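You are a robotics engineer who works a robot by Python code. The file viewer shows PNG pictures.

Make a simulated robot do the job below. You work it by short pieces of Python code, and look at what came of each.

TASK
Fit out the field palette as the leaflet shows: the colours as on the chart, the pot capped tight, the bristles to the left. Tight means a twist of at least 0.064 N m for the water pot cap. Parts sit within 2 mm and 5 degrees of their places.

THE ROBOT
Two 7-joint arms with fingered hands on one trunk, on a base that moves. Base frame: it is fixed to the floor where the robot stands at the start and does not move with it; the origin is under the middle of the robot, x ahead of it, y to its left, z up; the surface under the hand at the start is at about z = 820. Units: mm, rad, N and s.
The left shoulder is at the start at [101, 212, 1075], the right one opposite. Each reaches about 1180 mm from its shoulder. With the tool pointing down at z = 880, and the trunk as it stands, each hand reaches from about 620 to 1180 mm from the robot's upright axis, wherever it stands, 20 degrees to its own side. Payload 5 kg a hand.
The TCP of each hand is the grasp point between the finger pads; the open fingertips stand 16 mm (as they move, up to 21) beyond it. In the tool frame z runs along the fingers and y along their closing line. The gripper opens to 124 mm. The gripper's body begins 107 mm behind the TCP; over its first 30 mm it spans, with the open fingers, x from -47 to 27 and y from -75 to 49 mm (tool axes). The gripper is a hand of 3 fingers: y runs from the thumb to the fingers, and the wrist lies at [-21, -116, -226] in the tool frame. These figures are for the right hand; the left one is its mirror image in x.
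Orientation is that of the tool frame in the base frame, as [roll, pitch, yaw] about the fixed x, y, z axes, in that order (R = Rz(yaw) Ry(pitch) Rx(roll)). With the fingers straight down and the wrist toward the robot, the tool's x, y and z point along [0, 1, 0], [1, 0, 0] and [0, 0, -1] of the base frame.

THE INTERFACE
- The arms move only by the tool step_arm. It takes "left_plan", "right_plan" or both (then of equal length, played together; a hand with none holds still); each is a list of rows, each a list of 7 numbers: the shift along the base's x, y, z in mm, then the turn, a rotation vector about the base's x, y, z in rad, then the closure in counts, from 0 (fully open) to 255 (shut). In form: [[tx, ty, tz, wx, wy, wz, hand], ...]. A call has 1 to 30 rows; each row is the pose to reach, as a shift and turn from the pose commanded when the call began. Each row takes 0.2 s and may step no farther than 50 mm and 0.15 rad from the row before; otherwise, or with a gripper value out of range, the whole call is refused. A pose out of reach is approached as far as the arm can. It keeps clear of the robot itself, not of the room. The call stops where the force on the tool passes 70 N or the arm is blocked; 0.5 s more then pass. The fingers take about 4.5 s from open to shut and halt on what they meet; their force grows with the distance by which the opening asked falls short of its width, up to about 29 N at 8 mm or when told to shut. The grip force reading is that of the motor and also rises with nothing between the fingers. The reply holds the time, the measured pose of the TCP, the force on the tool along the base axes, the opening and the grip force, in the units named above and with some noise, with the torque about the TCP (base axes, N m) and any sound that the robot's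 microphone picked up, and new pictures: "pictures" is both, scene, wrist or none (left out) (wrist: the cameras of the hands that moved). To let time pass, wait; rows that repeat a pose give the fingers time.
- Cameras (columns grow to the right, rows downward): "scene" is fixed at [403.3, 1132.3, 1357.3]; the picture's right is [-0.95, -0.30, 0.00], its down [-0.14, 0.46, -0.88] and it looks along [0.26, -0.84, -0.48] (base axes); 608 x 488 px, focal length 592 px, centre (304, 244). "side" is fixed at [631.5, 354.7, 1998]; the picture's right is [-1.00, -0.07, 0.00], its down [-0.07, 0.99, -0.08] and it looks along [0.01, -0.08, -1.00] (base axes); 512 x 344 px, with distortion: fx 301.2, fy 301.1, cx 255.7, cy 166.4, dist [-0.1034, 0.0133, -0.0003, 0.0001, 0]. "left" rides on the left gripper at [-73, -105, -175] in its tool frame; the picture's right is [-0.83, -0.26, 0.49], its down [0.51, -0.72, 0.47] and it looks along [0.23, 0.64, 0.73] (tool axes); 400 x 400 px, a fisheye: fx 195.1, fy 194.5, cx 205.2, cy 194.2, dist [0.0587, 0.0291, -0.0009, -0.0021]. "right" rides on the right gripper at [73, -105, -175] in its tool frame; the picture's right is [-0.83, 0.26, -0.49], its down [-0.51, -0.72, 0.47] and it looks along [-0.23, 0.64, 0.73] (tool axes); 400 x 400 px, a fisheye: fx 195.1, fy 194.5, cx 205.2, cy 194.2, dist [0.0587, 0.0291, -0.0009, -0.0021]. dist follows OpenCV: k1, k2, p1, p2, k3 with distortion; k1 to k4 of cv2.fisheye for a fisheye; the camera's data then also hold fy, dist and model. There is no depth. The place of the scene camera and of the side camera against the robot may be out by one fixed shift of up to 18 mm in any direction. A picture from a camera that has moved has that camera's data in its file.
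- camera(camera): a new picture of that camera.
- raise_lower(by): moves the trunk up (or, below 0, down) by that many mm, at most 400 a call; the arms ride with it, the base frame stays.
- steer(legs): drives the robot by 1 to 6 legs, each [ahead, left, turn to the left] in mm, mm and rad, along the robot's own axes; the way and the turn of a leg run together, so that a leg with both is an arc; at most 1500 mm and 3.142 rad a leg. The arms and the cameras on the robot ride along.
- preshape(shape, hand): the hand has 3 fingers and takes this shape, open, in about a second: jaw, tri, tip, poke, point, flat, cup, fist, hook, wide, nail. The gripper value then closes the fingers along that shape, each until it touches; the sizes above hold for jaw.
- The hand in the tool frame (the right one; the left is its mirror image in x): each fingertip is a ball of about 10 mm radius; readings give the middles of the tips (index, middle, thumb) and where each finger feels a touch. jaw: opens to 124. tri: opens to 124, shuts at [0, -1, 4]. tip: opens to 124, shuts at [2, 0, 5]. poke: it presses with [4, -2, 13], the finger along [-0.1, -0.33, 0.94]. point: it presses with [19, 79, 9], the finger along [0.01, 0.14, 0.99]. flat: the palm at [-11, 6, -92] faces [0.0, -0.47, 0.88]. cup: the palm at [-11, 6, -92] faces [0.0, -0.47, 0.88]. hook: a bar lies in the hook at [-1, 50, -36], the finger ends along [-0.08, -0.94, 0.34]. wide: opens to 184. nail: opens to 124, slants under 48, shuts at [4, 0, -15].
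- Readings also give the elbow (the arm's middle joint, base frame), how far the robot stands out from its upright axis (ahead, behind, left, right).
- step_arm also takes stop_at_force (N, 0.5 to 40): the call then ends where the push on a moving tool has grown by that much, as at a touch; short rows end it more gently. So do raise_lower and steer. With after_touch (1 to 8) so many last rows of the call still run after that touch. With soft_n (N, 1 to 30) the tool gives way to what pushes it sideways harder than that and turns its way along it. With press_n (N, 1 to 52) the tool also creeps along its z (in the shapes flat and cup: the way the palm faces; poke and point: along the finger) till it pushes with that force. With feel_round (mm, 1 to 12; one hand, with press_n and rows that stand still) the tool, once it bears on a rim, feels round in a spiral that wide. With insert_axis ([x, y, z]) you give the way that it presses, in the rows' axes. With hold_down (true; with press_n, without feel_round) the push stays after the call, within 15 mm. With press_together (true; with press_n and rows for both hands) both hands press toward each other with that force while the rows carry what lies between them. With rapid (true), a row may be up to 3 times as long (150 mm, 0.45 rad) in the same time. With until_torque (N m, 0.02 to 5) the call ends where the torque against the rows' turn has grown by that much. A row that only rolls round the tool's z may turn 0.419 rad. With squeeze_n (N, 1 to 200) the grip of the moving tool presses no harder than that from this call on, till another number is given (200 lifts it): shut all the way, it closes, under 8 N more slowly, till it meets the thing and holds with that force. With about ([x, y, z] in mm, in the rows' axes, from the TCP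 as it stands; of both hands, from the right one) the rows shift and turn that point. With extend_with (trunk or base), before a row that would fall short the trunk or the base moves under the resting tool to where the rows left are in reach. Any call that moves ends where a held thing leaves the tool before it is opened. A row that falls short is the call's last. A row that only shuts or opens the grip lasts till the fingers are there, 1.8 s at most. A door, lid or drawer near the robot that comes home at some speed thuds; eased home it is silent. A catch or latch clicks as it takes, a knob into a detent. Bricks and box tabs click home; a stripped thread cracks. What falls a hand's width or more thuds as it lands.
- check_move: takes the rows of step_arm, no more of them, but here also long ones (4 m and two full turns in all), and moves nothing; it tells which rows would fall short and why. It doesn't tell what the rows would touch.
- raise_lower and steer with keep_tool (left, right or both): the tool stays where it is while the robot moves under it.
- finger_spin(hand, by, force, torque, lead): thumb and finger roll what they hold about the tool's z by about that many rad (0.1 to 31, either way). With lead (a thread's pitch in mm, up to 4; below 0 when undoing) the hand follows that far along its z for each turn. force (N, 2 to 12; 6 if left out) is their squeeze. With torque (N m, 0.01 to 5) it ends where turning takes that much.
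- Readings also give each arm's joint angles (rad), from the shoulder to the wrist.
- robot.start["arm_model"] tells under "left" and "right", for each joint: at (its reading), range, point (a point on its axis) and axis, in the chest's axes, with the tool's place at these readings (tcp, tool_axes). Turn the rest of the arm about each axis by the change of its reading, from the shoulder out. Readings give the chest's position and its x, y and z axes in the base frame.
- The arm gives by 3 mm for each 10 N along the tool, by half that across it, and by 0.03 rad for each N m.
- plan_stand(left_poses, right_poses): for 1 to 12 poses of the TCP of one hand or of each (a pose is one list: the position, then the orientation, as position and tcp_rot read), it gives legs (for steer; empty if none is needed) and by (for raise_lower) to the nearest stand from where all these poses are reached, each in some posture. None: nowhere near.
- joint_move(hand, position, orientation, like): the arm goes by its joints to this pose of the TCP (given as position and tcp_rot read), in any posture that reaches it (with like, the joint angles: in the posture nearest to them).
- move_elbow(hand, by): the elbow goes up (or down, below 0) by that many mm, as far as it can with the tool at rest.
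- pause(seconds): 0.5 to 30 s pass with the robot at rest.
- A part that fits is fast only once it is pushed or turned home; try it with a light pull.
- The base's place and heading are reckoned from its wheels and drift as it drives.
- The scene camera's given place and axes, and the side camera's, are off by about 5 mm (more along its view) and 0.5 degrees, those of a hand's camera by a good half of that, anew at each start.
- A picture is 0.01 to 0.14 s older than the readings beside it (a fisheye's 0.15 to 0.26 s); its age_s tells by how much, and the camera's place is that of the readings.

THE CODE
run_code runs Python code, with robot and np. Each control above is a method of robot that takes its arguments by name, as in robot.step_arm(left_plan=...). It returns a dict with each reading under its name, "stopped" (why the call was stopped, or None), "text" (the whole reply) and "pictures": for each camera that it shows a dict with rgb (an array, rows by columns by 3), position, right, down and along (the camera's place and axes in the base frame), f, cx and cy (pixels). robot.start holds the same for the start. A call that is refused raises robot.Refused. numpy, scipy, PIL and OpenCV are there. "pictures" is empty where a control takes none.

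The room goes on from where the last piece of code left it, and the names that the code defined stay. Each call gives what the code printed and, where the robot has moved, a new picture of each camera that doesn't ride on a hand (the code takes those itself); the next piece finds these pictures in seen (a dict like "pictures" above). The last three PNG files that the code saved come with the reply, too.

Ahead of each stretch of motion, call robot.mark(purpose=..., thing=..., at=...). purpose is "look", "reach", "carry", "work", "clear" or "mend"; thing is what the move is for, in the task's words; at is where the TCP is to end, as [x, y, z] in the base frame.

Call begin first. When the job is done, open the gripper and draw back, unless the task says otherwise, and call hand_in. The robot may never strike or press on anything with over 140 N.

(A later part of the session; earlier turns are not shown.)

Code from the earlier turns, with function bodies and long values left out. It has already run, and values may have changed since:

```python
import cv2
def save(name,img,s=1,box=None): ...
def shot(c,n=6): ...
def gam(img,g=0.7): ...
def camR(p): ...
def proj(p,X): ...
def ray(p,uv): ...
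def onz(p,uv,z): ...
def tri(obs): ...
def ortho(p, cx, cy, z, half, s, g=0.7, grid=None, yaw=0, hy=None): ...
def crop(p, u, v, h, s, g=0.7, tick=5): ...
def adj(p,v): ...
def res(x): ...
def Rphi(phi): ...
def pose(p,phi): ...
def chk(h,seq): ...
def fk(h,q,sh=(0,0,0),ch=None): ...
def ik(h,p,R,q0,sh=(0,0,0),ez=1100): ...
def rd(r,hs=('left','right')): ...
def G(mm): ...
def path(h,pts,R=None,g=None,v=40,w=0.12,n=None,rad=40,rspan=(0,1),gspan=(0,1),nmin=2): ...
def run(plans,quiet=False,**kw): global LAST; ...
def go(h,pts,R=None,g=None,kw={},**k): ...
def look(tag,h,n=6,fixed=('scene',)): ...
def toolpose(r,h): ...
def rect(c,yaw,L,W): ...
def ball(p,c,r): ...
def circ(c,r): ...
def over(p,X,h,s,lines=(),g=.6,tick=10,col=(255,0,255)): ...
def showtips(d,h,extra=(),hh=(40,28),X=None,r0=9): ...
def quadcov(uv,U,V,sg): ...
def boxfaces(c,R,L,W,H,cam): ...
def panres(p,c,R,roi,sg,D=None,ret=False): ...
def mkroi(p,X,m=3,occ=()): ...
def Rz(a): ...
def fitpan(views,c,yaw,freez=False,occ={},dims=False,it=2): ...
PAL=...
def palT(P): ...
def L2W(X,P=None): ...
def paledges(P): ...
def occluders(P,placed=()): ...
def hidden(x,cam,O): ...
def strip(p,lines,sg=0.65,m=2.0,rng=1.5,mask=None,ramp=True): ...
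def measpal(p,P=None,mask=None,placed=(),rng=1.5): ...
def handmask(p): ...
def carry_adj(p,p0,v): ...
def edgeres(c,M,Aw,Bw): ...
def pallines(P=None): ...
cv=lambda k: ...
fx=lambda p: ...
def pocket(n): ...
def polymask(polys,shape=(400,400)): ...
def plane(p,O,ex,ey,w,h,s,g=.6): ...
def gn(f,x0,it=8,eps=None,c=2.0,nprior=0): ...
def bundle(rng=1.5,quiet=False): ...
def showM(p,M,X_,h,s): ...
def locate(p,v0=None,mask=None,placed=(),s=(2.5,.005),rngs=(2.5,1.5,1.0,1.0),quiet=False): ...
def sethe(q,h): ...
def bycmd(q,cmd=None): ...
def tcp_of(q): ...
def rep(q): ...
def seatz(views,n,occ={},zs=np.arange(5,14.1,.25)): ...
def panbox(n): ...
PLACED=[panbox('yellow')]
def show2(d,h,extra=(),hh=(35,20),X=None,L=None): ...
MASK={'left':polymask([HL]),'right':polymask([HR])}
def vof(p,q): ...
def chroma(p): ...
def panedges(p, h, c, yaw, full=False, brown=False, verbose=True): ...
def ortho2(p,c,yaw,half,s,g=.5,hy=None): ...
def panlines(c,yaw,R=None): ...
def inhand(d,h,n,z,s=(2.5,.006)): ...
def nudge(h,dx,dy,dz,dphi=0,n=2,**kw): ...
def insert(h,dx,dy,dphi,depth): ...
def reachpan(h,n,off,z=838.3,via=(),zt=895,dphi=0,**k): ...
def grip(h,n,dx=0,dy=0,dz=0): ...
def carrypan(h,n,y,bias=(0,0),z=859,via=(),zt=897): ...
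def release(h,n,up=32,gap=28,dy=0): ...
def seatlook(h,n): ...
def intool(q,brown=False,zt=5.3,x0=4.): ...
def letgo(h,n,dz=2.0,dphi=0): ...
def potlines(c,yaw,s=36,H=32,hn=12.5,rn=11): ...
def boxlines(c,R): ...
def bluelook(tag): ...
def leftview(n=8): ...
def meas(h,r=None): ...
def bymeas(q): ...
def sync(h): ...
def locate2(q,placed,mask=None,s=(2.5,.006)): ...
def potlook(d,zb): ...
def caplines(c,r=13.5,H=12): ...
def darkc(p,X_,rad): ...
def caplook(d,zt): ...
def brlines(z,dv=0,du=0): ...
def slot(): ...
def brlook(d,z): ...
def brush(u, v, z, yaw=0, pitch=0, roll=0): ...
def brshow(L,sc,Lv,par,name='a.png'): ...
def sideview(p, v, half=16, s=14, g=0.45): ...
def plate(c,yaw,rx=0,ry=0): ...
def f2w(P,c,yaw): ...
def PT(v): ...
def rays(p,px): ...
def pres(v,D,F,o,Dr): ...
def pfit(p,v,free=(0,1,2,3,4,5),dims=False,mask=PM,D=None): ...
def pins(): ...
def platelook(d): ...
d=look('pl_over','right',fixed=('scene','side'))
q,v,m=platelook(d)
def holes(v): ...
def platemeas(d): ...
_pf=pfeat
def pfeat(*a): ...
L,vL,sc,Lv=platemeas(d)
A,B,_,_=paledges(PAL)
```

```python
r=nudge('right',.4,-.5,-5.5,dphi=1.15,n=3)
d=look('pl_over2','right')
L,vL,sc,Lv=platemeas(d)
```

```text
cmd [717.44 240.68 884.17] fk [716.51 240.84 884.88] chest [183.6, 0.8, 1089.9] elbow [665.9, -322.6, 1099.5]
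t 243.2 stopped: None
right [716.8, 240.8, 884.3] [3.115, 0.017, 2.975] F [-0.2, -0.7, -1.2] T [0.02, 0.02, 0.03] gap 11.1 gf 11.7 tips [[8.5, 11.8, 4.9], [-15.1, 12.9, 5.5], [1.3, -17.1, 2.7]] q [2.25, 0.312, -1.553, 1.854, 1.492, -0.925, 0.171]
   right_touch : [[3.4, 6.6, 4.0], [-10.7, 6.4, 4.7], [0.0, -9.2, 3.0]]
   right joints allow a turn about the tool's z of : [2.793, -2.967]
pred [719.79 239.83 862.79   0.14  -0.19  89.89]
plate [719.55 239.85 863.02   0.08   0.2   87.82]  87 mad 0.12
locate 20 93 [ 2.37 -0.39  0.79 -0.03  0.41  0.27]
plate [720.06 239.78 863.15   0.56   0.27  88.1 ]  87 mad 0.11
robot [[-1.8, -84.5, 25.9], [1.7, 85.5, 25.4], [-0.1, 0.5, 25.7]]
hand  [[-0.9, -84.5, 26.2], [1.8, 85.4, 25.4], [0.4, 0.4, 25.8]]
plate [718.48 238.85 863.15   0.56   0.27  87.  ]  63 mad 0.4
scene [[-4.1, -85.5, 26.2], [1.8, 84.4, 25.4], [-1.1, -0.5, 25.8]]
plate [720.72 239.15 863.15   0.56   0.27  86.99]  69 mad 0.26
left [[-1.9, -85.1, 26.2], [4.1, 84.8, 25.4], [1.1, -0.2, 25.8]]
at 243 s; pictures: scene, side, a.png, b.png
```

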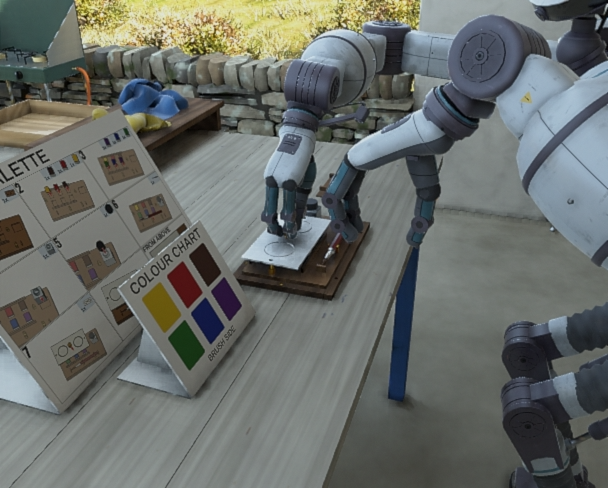

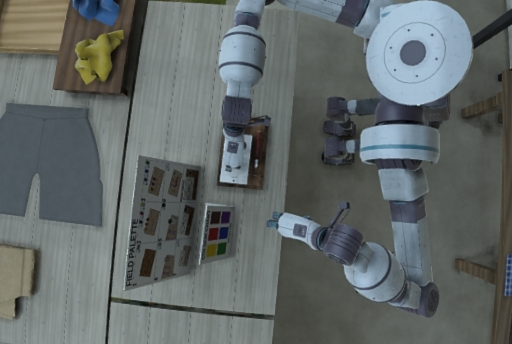

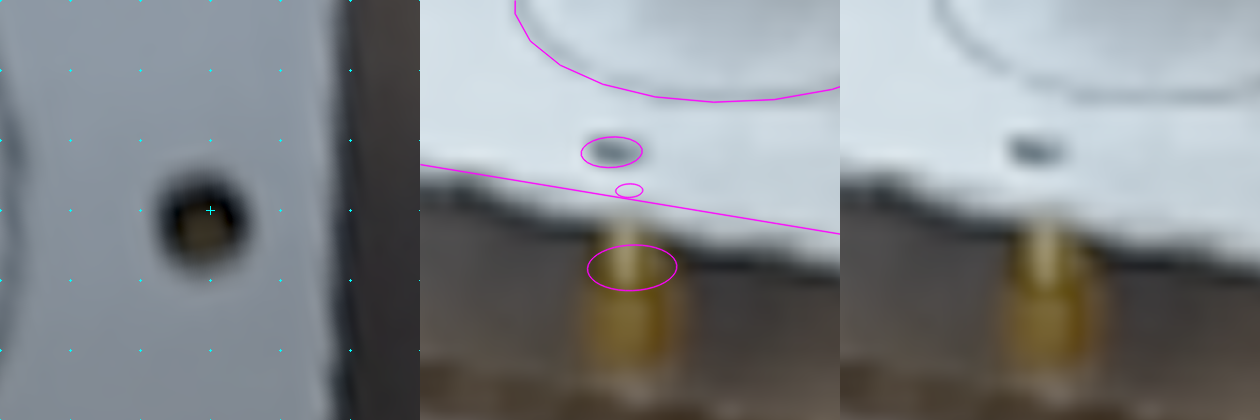

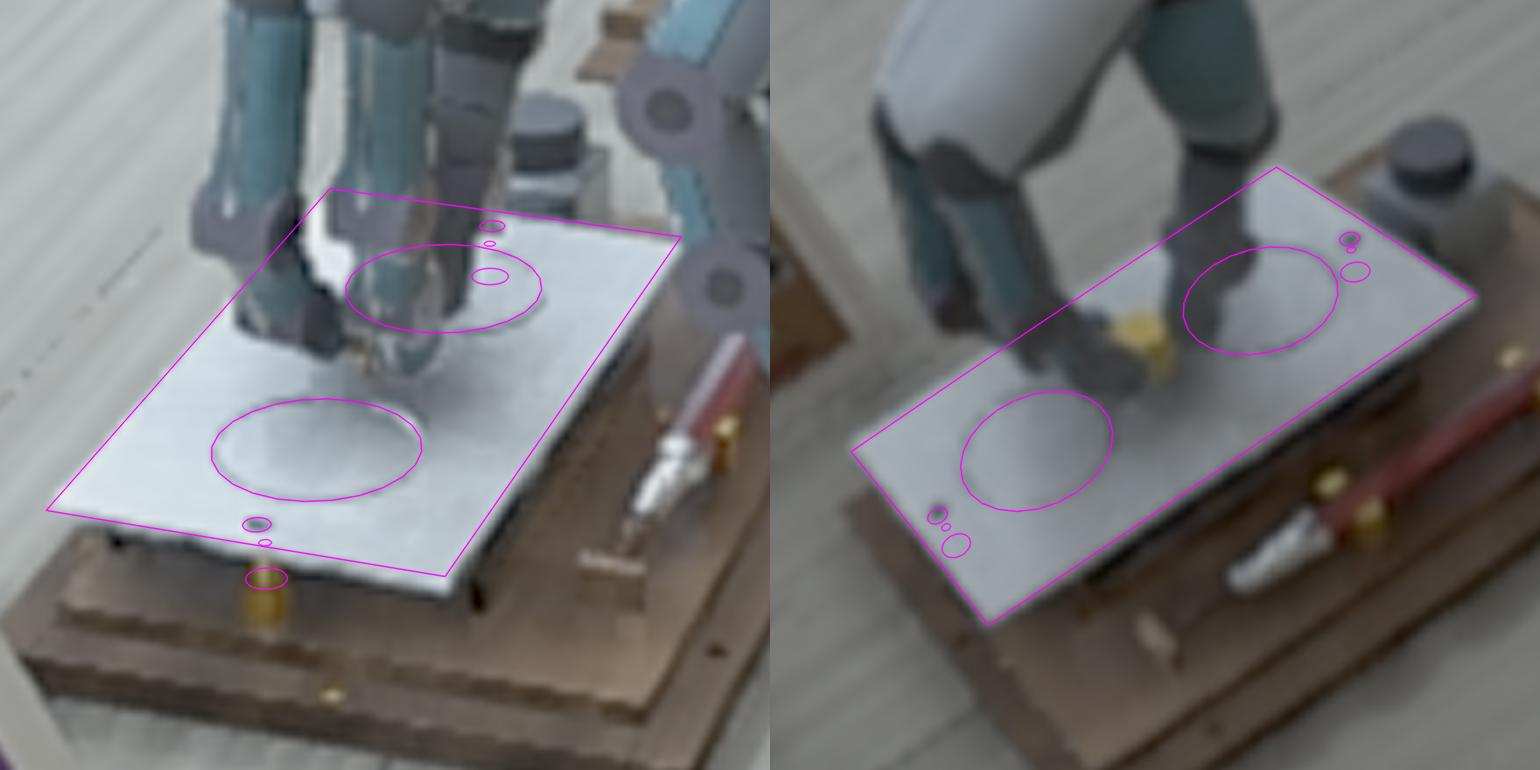

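```python
a=float(np.radians(1.6))
rows=[[0,-.2,-.3,0,0,a*.7,255],[0,-.3,-1,0,0,a,255]]+[[0,-.3,-1-1.2*k,0,0,a,255] for k in range(1,13)]
r=run({'right':rows},stop_at_force=4)
d=look('pl_in','right')
L,vL,sc,Lv=platemeas(d)
```

```text
cmd [717.7 240.6 872.5] fk [716.89 240.48 871.02] chest [183.5, 0.7, 1089.9] elbow [667.0, -323.4, 1086.1]
t 246.9 stopped: stopped in row 14 (right hand): the force on the tool changed by as much as was asked; the commanded pose now lies on the row's line, as far along as the tool got
right [717.7, 240.6, 872.5] [3.115, 0.02, 3.008] F [0.5, 0.4, 0.4] T [-0.04, 0.05, -0.03] gap 11.1 gf 11.7 tips [[8.5, 11.8, 4.9], [-15.1, 12.9, 5.5], [1.3, -17.1, 2.7]] q [2.225, 0.311, -1.555, 1.845, 1.496, -0.92, 0.124]
   right_touch : [[2.9, 6.6, 4.7], [-11.0, 6.9, 4.4], [0.0, -9.4, 2.3]]
   right joints allow a turn about the tool's z of : [2.793, -2.967]
   stopped in row 14 (right hand) : the force on the tool changed by as much as was asked; the commanded pose now lies on the row's line, as far along as the tool got
pred [720.53 239.65 849.98  -0.03  -0.16  91.78]
plate [720.   239.6  850.62   0.96   0.52  89.11]  87 mad 0.11
locate 18 91 [ 1.45  0.4  -0.48 -0.02  0.48  0.14]
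plate [719.58 240.15 849.32   1.43   0.51  89.25]  87 mad 0.12
robot [[0.5, -84.7, 14.0], [0.2, 85.3, 12.5], [0.4, 0.3, 13.3]]
hand  [[0.3, -84.2, 12.7], [-0.4, 85.8, 11.2], [-0.1, 0.8, 12.0]]
plate [719.35 237.52 849.32   1.43   0.51  88.12]  68 mad 0.38
scene [[-1.5, -86.8, 12.7], [1.1, 83.2, 11.2], [-0.2, -1.8, 12.0]]
plate [719.91 239.97 849.32   1.43   0.51  88.49]  77 mad 0.4
left [[-0.5, -84.4, 12.7], [1.0, 85.6, 11.2], [0.3, 0.6, 12.0]]
at 247 s; pictures: scene, side, a.png, b.png
```

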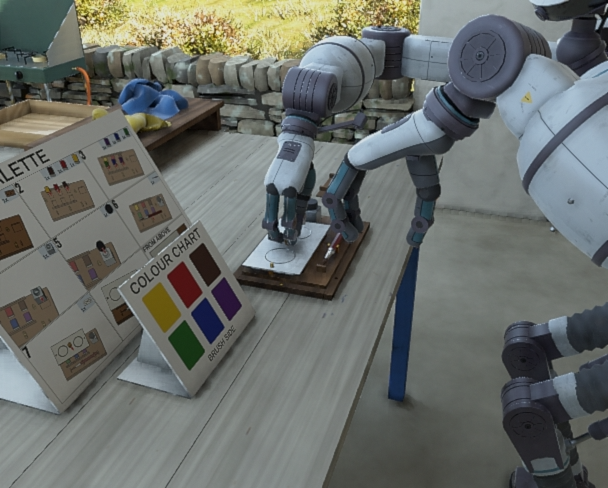

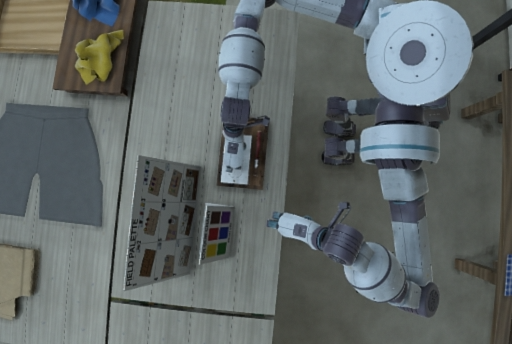

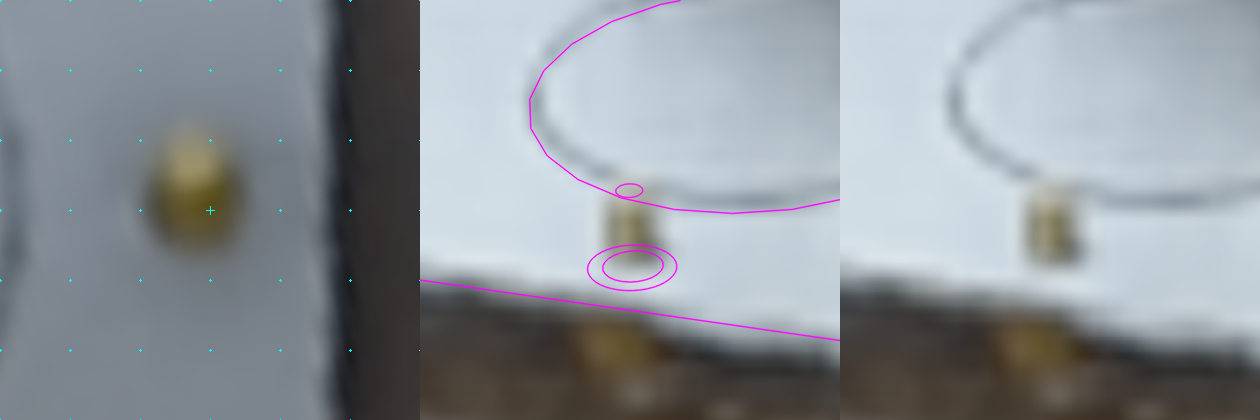

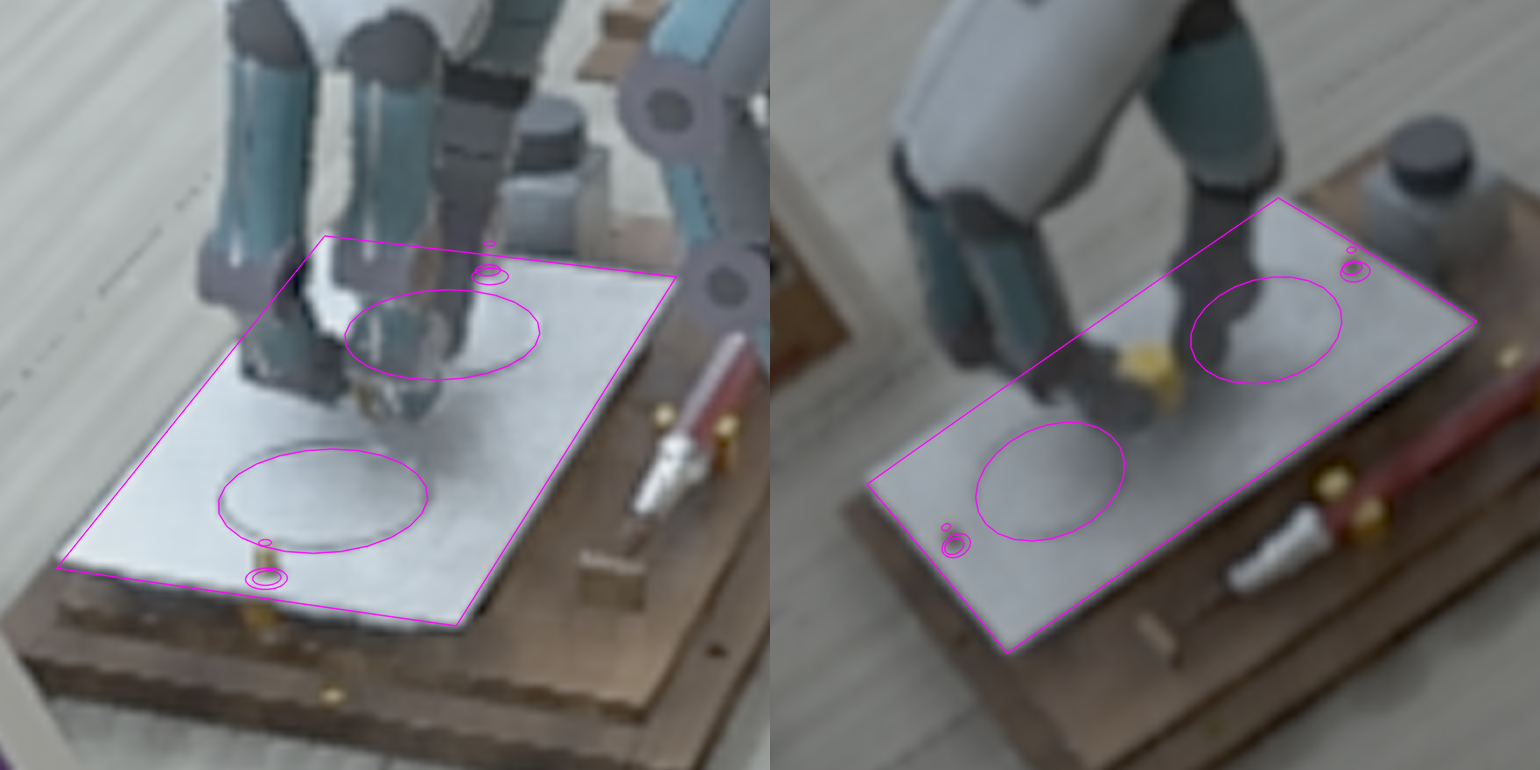

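```python
robot.mark(purpose='work',thing='mixing plate',at=[717.3,240.5,870.5])
r=run({'right':[[0,0,-z,0,0,0,255] for z in (.8,1.6,2.3,2.3,2.3)]})
d=look('pl_press','right')
L,vL,sc,Lv=platemeas(d)
```

```text
cmd [717.7 240.6 870.2] fk [716.75 240.54 870.85] chest [183.4, 0.7, 1089.9] elbow [667.0, -321.5, 1087.9]
t 248.0 stopped: None
right [717.2, 240.4, 872.2] [3.114, 0.02, 3.009] F [1.5, 0.8, 4.7] T [0.01, 0.0, -0.05] gap 11.1 gf 11.8 tips [[8.5, 11.8, 4.9], [-15.1, 12.9, 5.5], [1.3, -17.1, 2.7]] q [2.224, 0.312, -1.555, 1.847, 1.492, -0.918, 0.127]
   left_mean force : [0.05, -0.05, 0.18]
   right_mean force : [1.61, 0.31, 4.75]
   right_touch : [[3.1, 6.8, 5.7], [-12.6, 6.5, 4.2], [-0.4, -8.8, 2.4]]
   right joints allow a turn about the tool's z of : [2.793, -2.967]
pred [720.21 239.6  849.74  -0.04  -0.21  91.84]
plate [719.77 239.59 850.64   0.9    0.55  89.05]  86 mad 0.11
locate 18 88 [ 1.34  0.65 -0.51 -0.05  0.52  0.05]
plate [719.27 240.17 849.26   1.43   0.61  89.11]  86 mad 0.11
robot [[0.2, -84.8, 14.1], [0.1, 85.2, 12.5], [0.2, 0.2, 13.3]]
hand  [[-0.2, -84.2, 12.8], [-0.5, 85.8, 11.0], [-0.4, 0.8, 11.9]]
plate [718.78 237.06 849.26   1.43   0.61  87.84]  68 mad 0.4
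scene [[-2.5, -87.3, 12.8], [0.9, 82.7, 11.0], [-0.8, -2.3, 11.9]]
plate [719.71 240.08 849.26   1.43   0.61  88.49]  73 mad 0.34
left [[-0.7, -84.3, 12.8], [0.8, 85.7, 11.0], [0.1, 0.7, 11.9]]
at 248 s; pictures: scene, side, a.png, b.png
```

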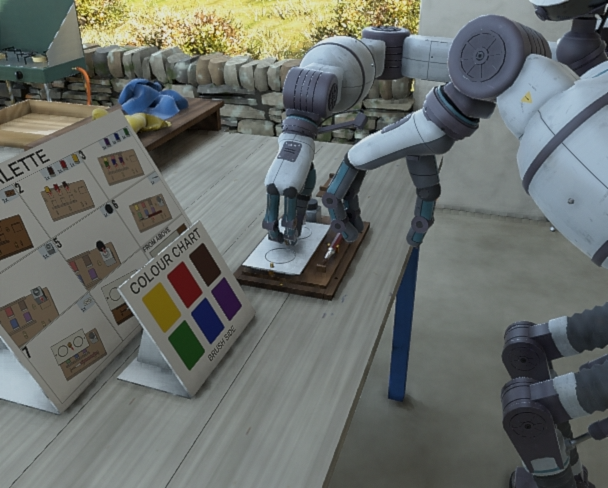

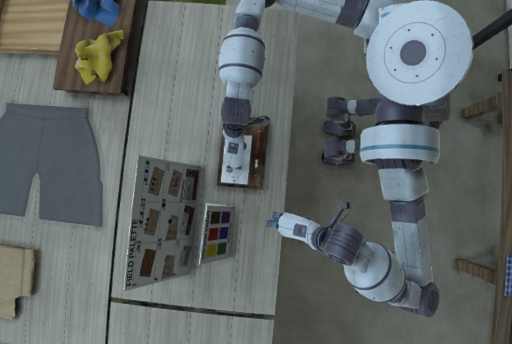

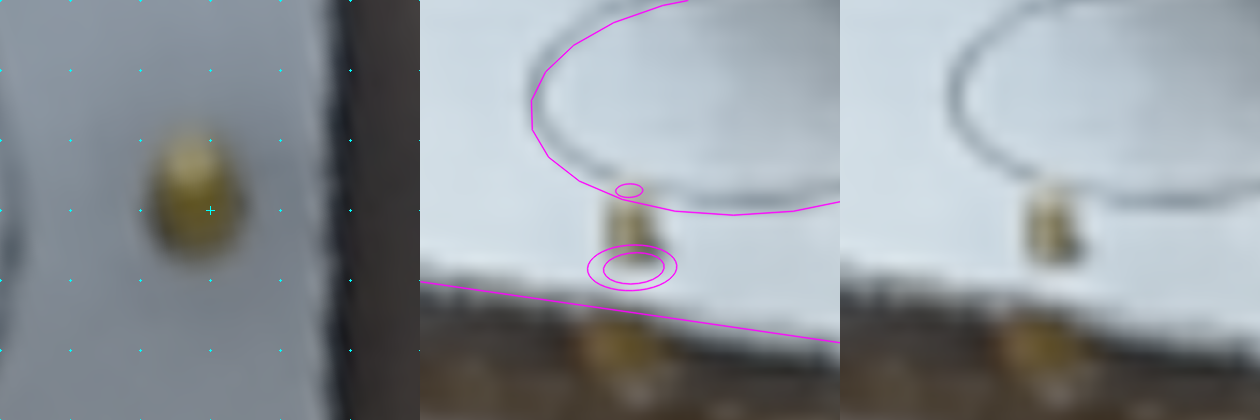

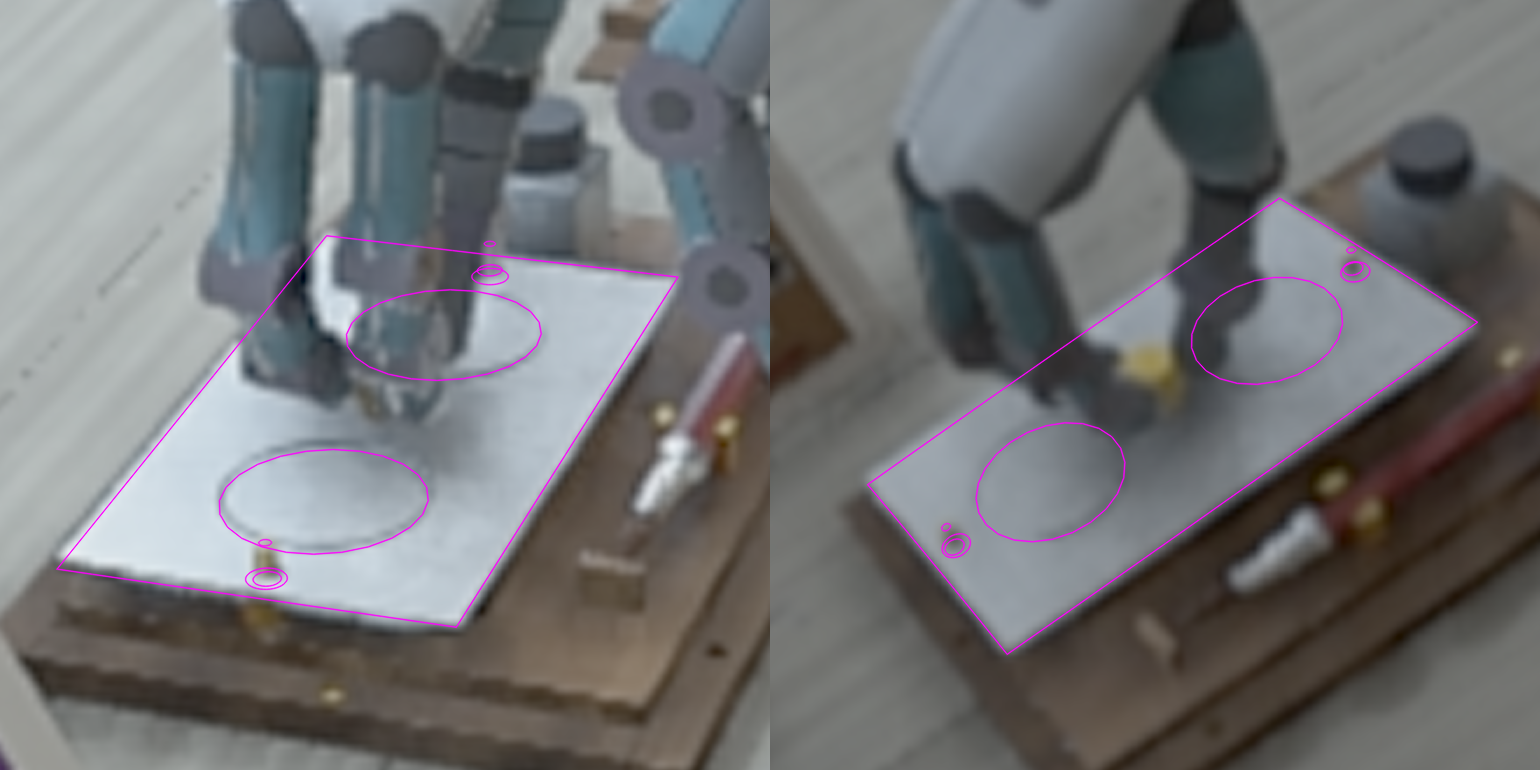

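```python
robot.mark(purpose='clear',thing='mixing plate',at=[700,40,1010])
r=run({'right':[[0,0,0,0,0,0,G(28)]]})
r=go('right',[[717.7,240.6,985],[700,40,1010]],75,g=G(100),gspan=(.1,1),rspan=(.3,1),rad=70)
d=look('final','right',n=8,fixed=('scene','side'))
q=bymeas(d['right']); sc=fx(d['scene']); sd=fx(d['side']); Lv=leftview()
v0=np.r_[L2W([0,0,13]),0,0,89]
for p_ in (sc,Lv): 
    w,_=pfit(p_,v0,(2,3,4,5),mask=None); print(p_['name'],holes(w).round(1).tolist())
C=L2W([-20,-30,12]); ex=plate(v0[:3],89)
save('a.png',np.hstack([over(sc,C,75,5,tick=0),over(Lv,C,75,5,tick=0)]))
save('b.png',gam(q['rgb'],.55),2.5)
s0=robot.start['pictures']
save('c.png',np.vstack([np.hstack([s0['side']['rgb'],np.asarray(d['side']['rgb']).astype(np.uint8)])]),1.8)
```

```text
cmd [717.7 240.6 870.2] fk [716.73 240.6  872.2 ] chest [183.5, 0.8, 1089.9] elbow [664.0, -323.0, 1088.9]
t 250.2 stopped: None
right [717.2, 240.4, 872.4] [3.115, 0.019, 3.007] F [-0.1, 0.0, 0.3] T [-0.01, -0.02, 0.0] gap 29.9 gf 0.1 tips [[9.3, 24.1, 5.2], [-14.9, 23.4, 5.1], [0.4, -26.5, 3.0]] q [2.225, 0.312, -1.553, 1.847, 1.494, -0.92, 0.126]
   left_mean force : [0.04, -0.01, 0.34]
   right_mean force : [-0.02, 0.26, 0.41]
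   right joints allow a turn about the tool's z of : [2.793, -2.967]
cmd [ 700.   40. 1010.] fk [ 700.45   41.16 1008.51] chest [183.1, 0.2, 1093.1] elbow [581.0, -496.1, 1144.5]
t 253.0 stopped: None
right [701.3, 40.5, 1007.3] [-3.141, -0.003, 2.885] F [0.4, -0.3, -0.2] T [0.01, 0.01, 0.0] gap 91.2 gf 0.0 tips [[9.1, 55.4, 4.9], [-16.3, 55.2, 4.6], [0.3, -55.6, 3.9]] q [2.354, 0.71, -1.391, 2.068, 1.754, -1.112, 0.086]
   right joints allow a turn about the tool's z of : [2.967, -3.142]
plate [719.62 239.35 849.8    0.42   0.16  88.67]  125 mad 0.41
scene [[-0.5, -85.0, 12.7], [0.5, 85.0, 12.2], [0.0, 0.0, 12.4]]
plate [719.62 239.35 849.44  -0.47  -0.23  89.1 ]  132 mad 0.31
left [[0.2, -85.0, 11.7], [-0.2, 85.0, 12.4], [0.0, 0.0, 12.1]]
at 253 s; pictures: scene, side, a.png, b.png, c.png
```

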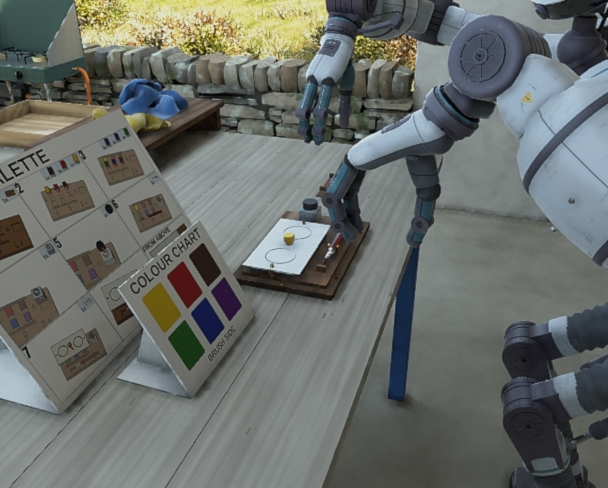

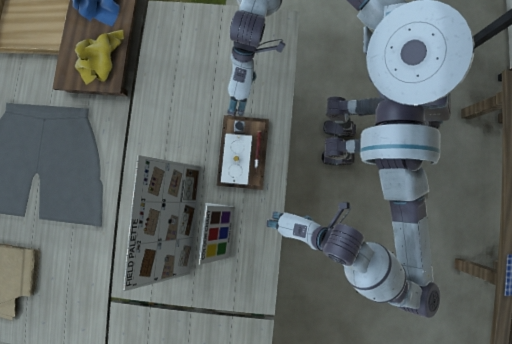

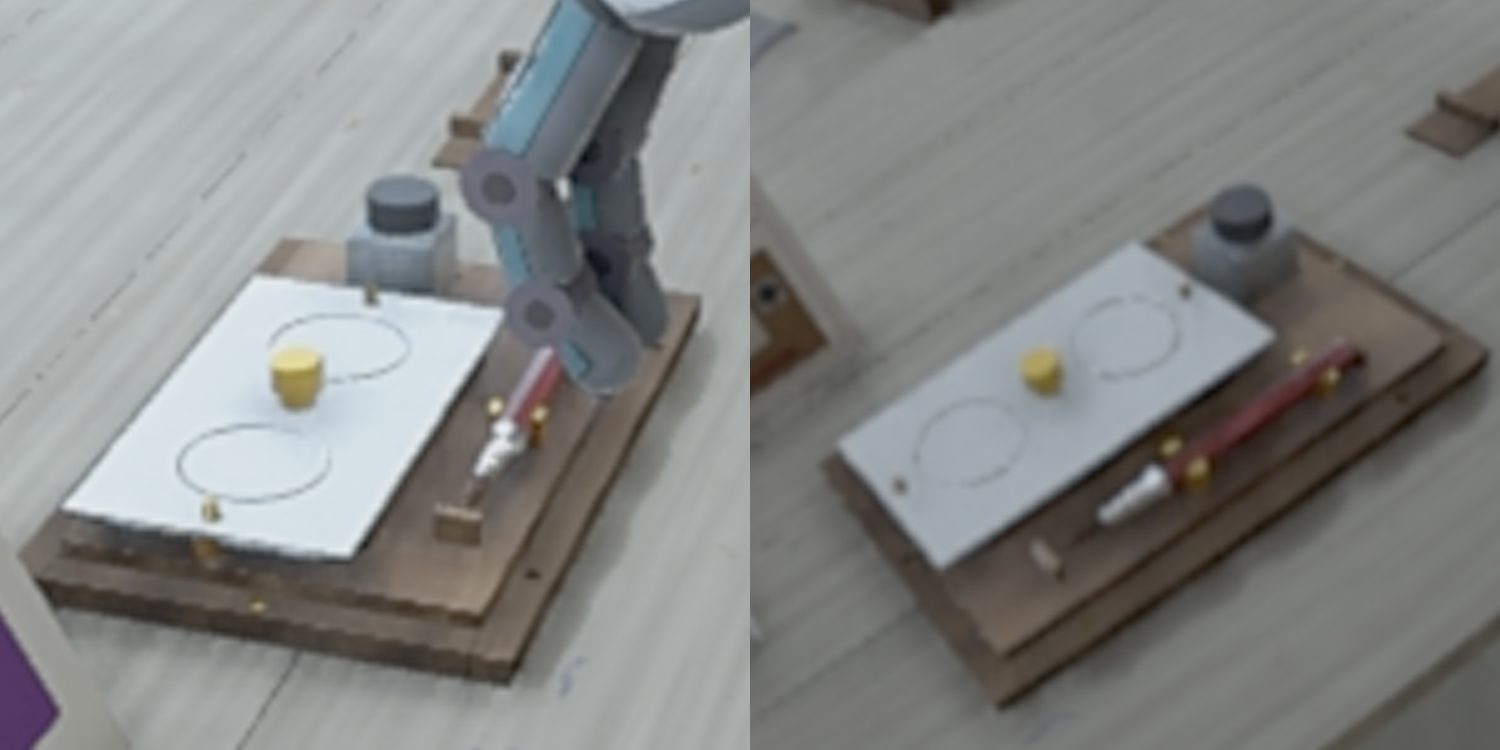

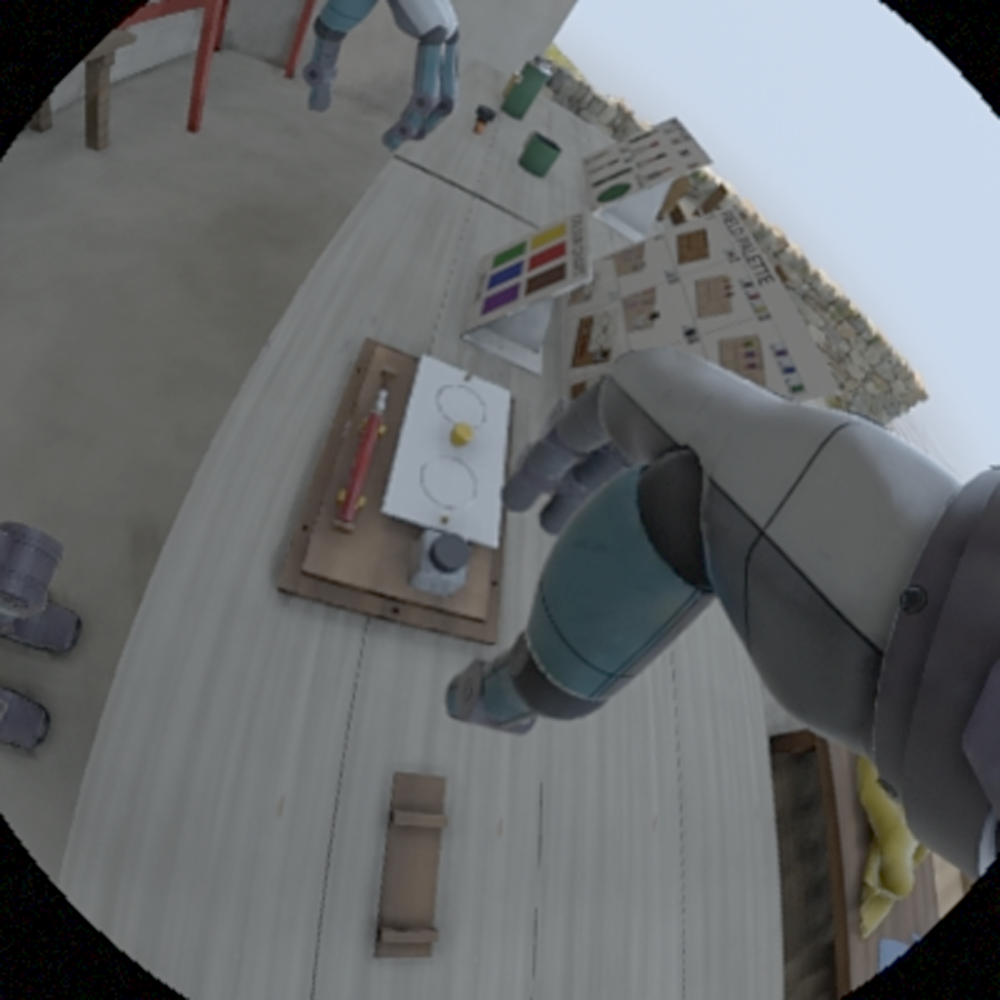

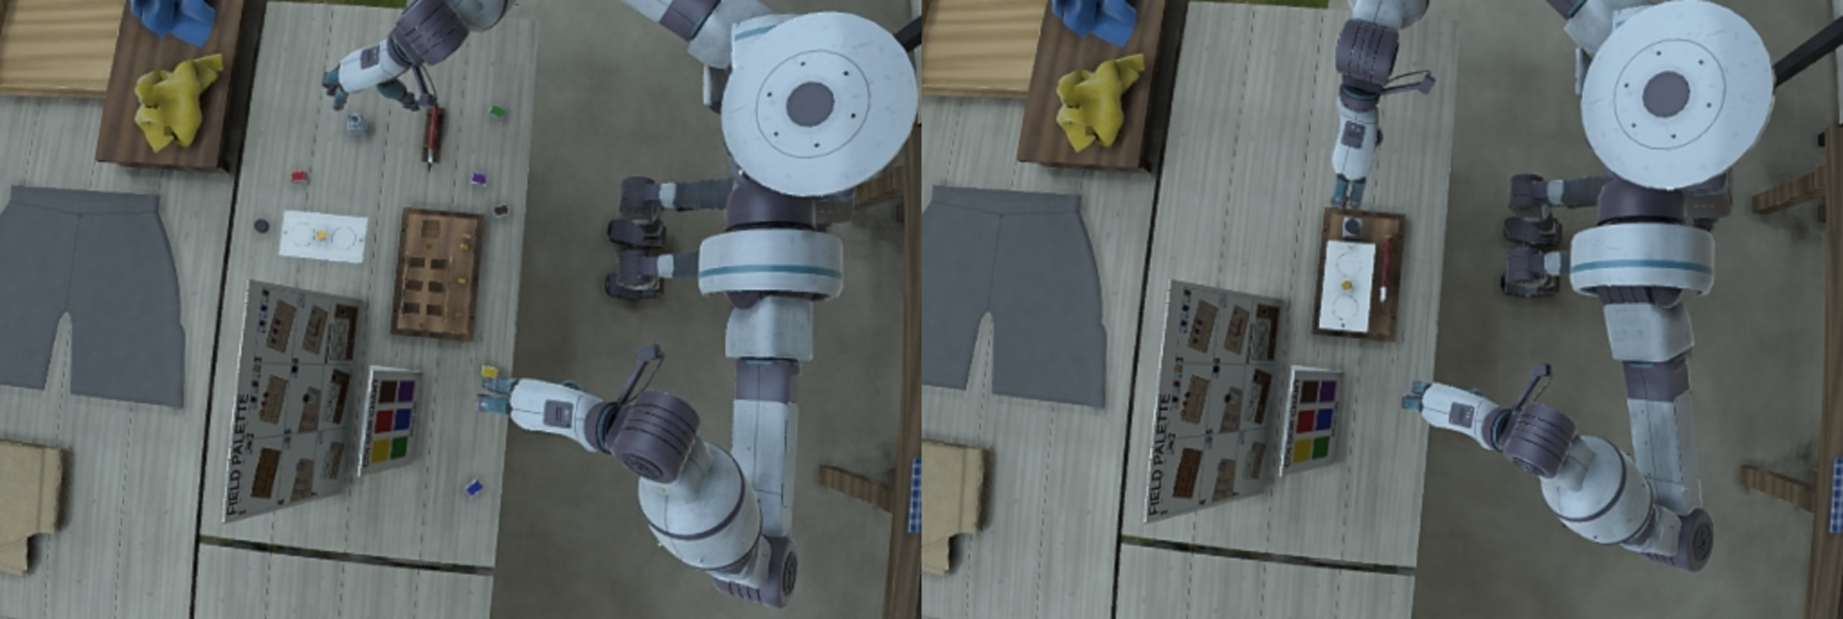

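```python
ims=[]
sq=lambda z,h: L2W([[.2+a*h,-124.4+b*h,z] for a,b in[(-1,-1),(1,-1),(1,1),(-1,1),(-1,-1)]])
ex=[sq(0,17.7),sq(25,17.7),circ(L2W([.2,-124.4,42]),14)]
C=L2W([.2,-124.4,20])
top=np.hstack([ortho2(L,L2W([.2,-124.4,z]),PAL['yaw'],28,8,g=.55) for z in(0,25,42)])
bot=np.hstack([over(q,C,28,8,ex,tick=0),over(sc,C,16,14,ex,tick=0),over(Lv,C,16,14,ex,tick=0)])
save('a.png',np.vstack([top,bot]))
```

```text
at 253 s; pictures: a.png
```

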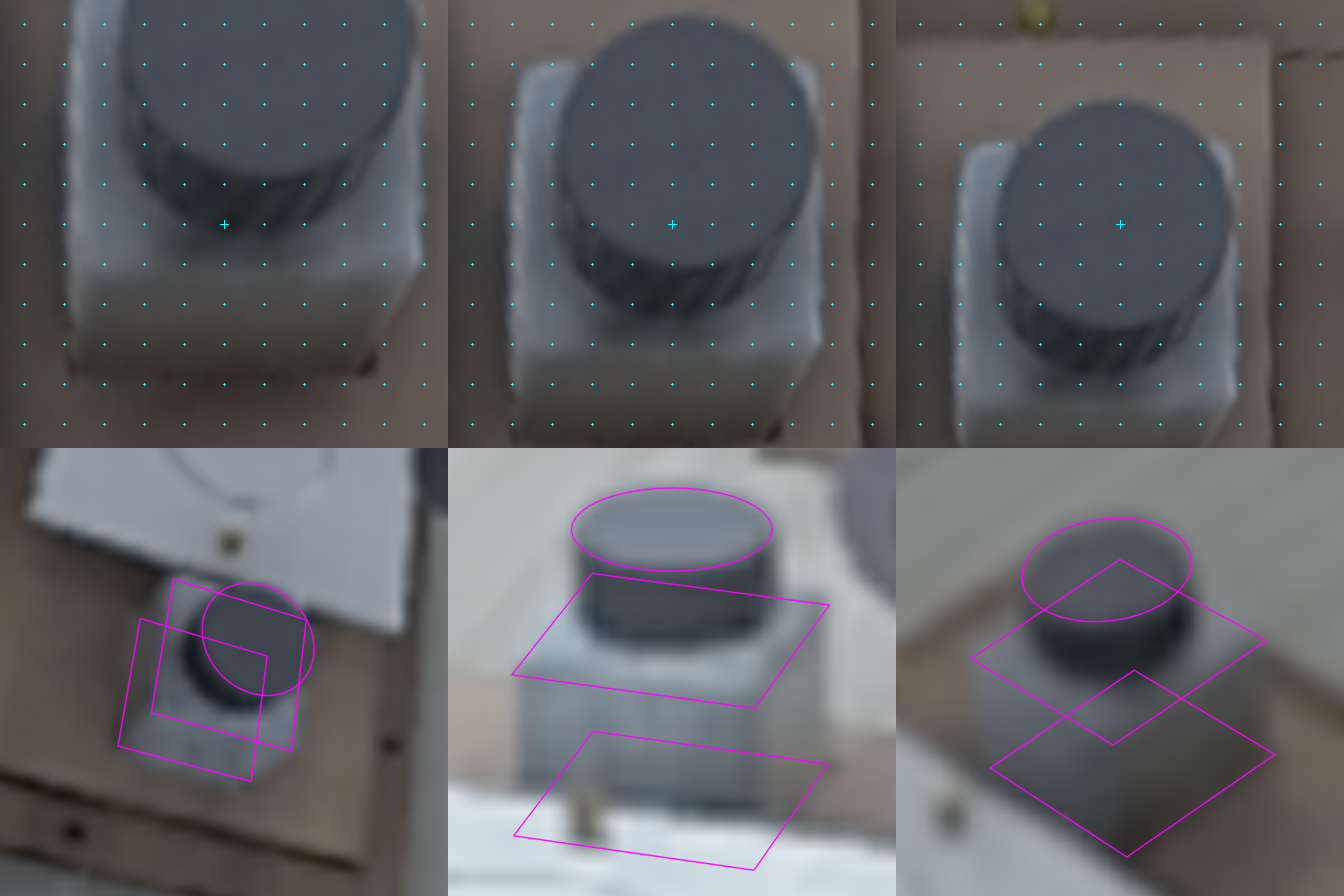

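Request:
hand_in()

```text
Handed in.
```

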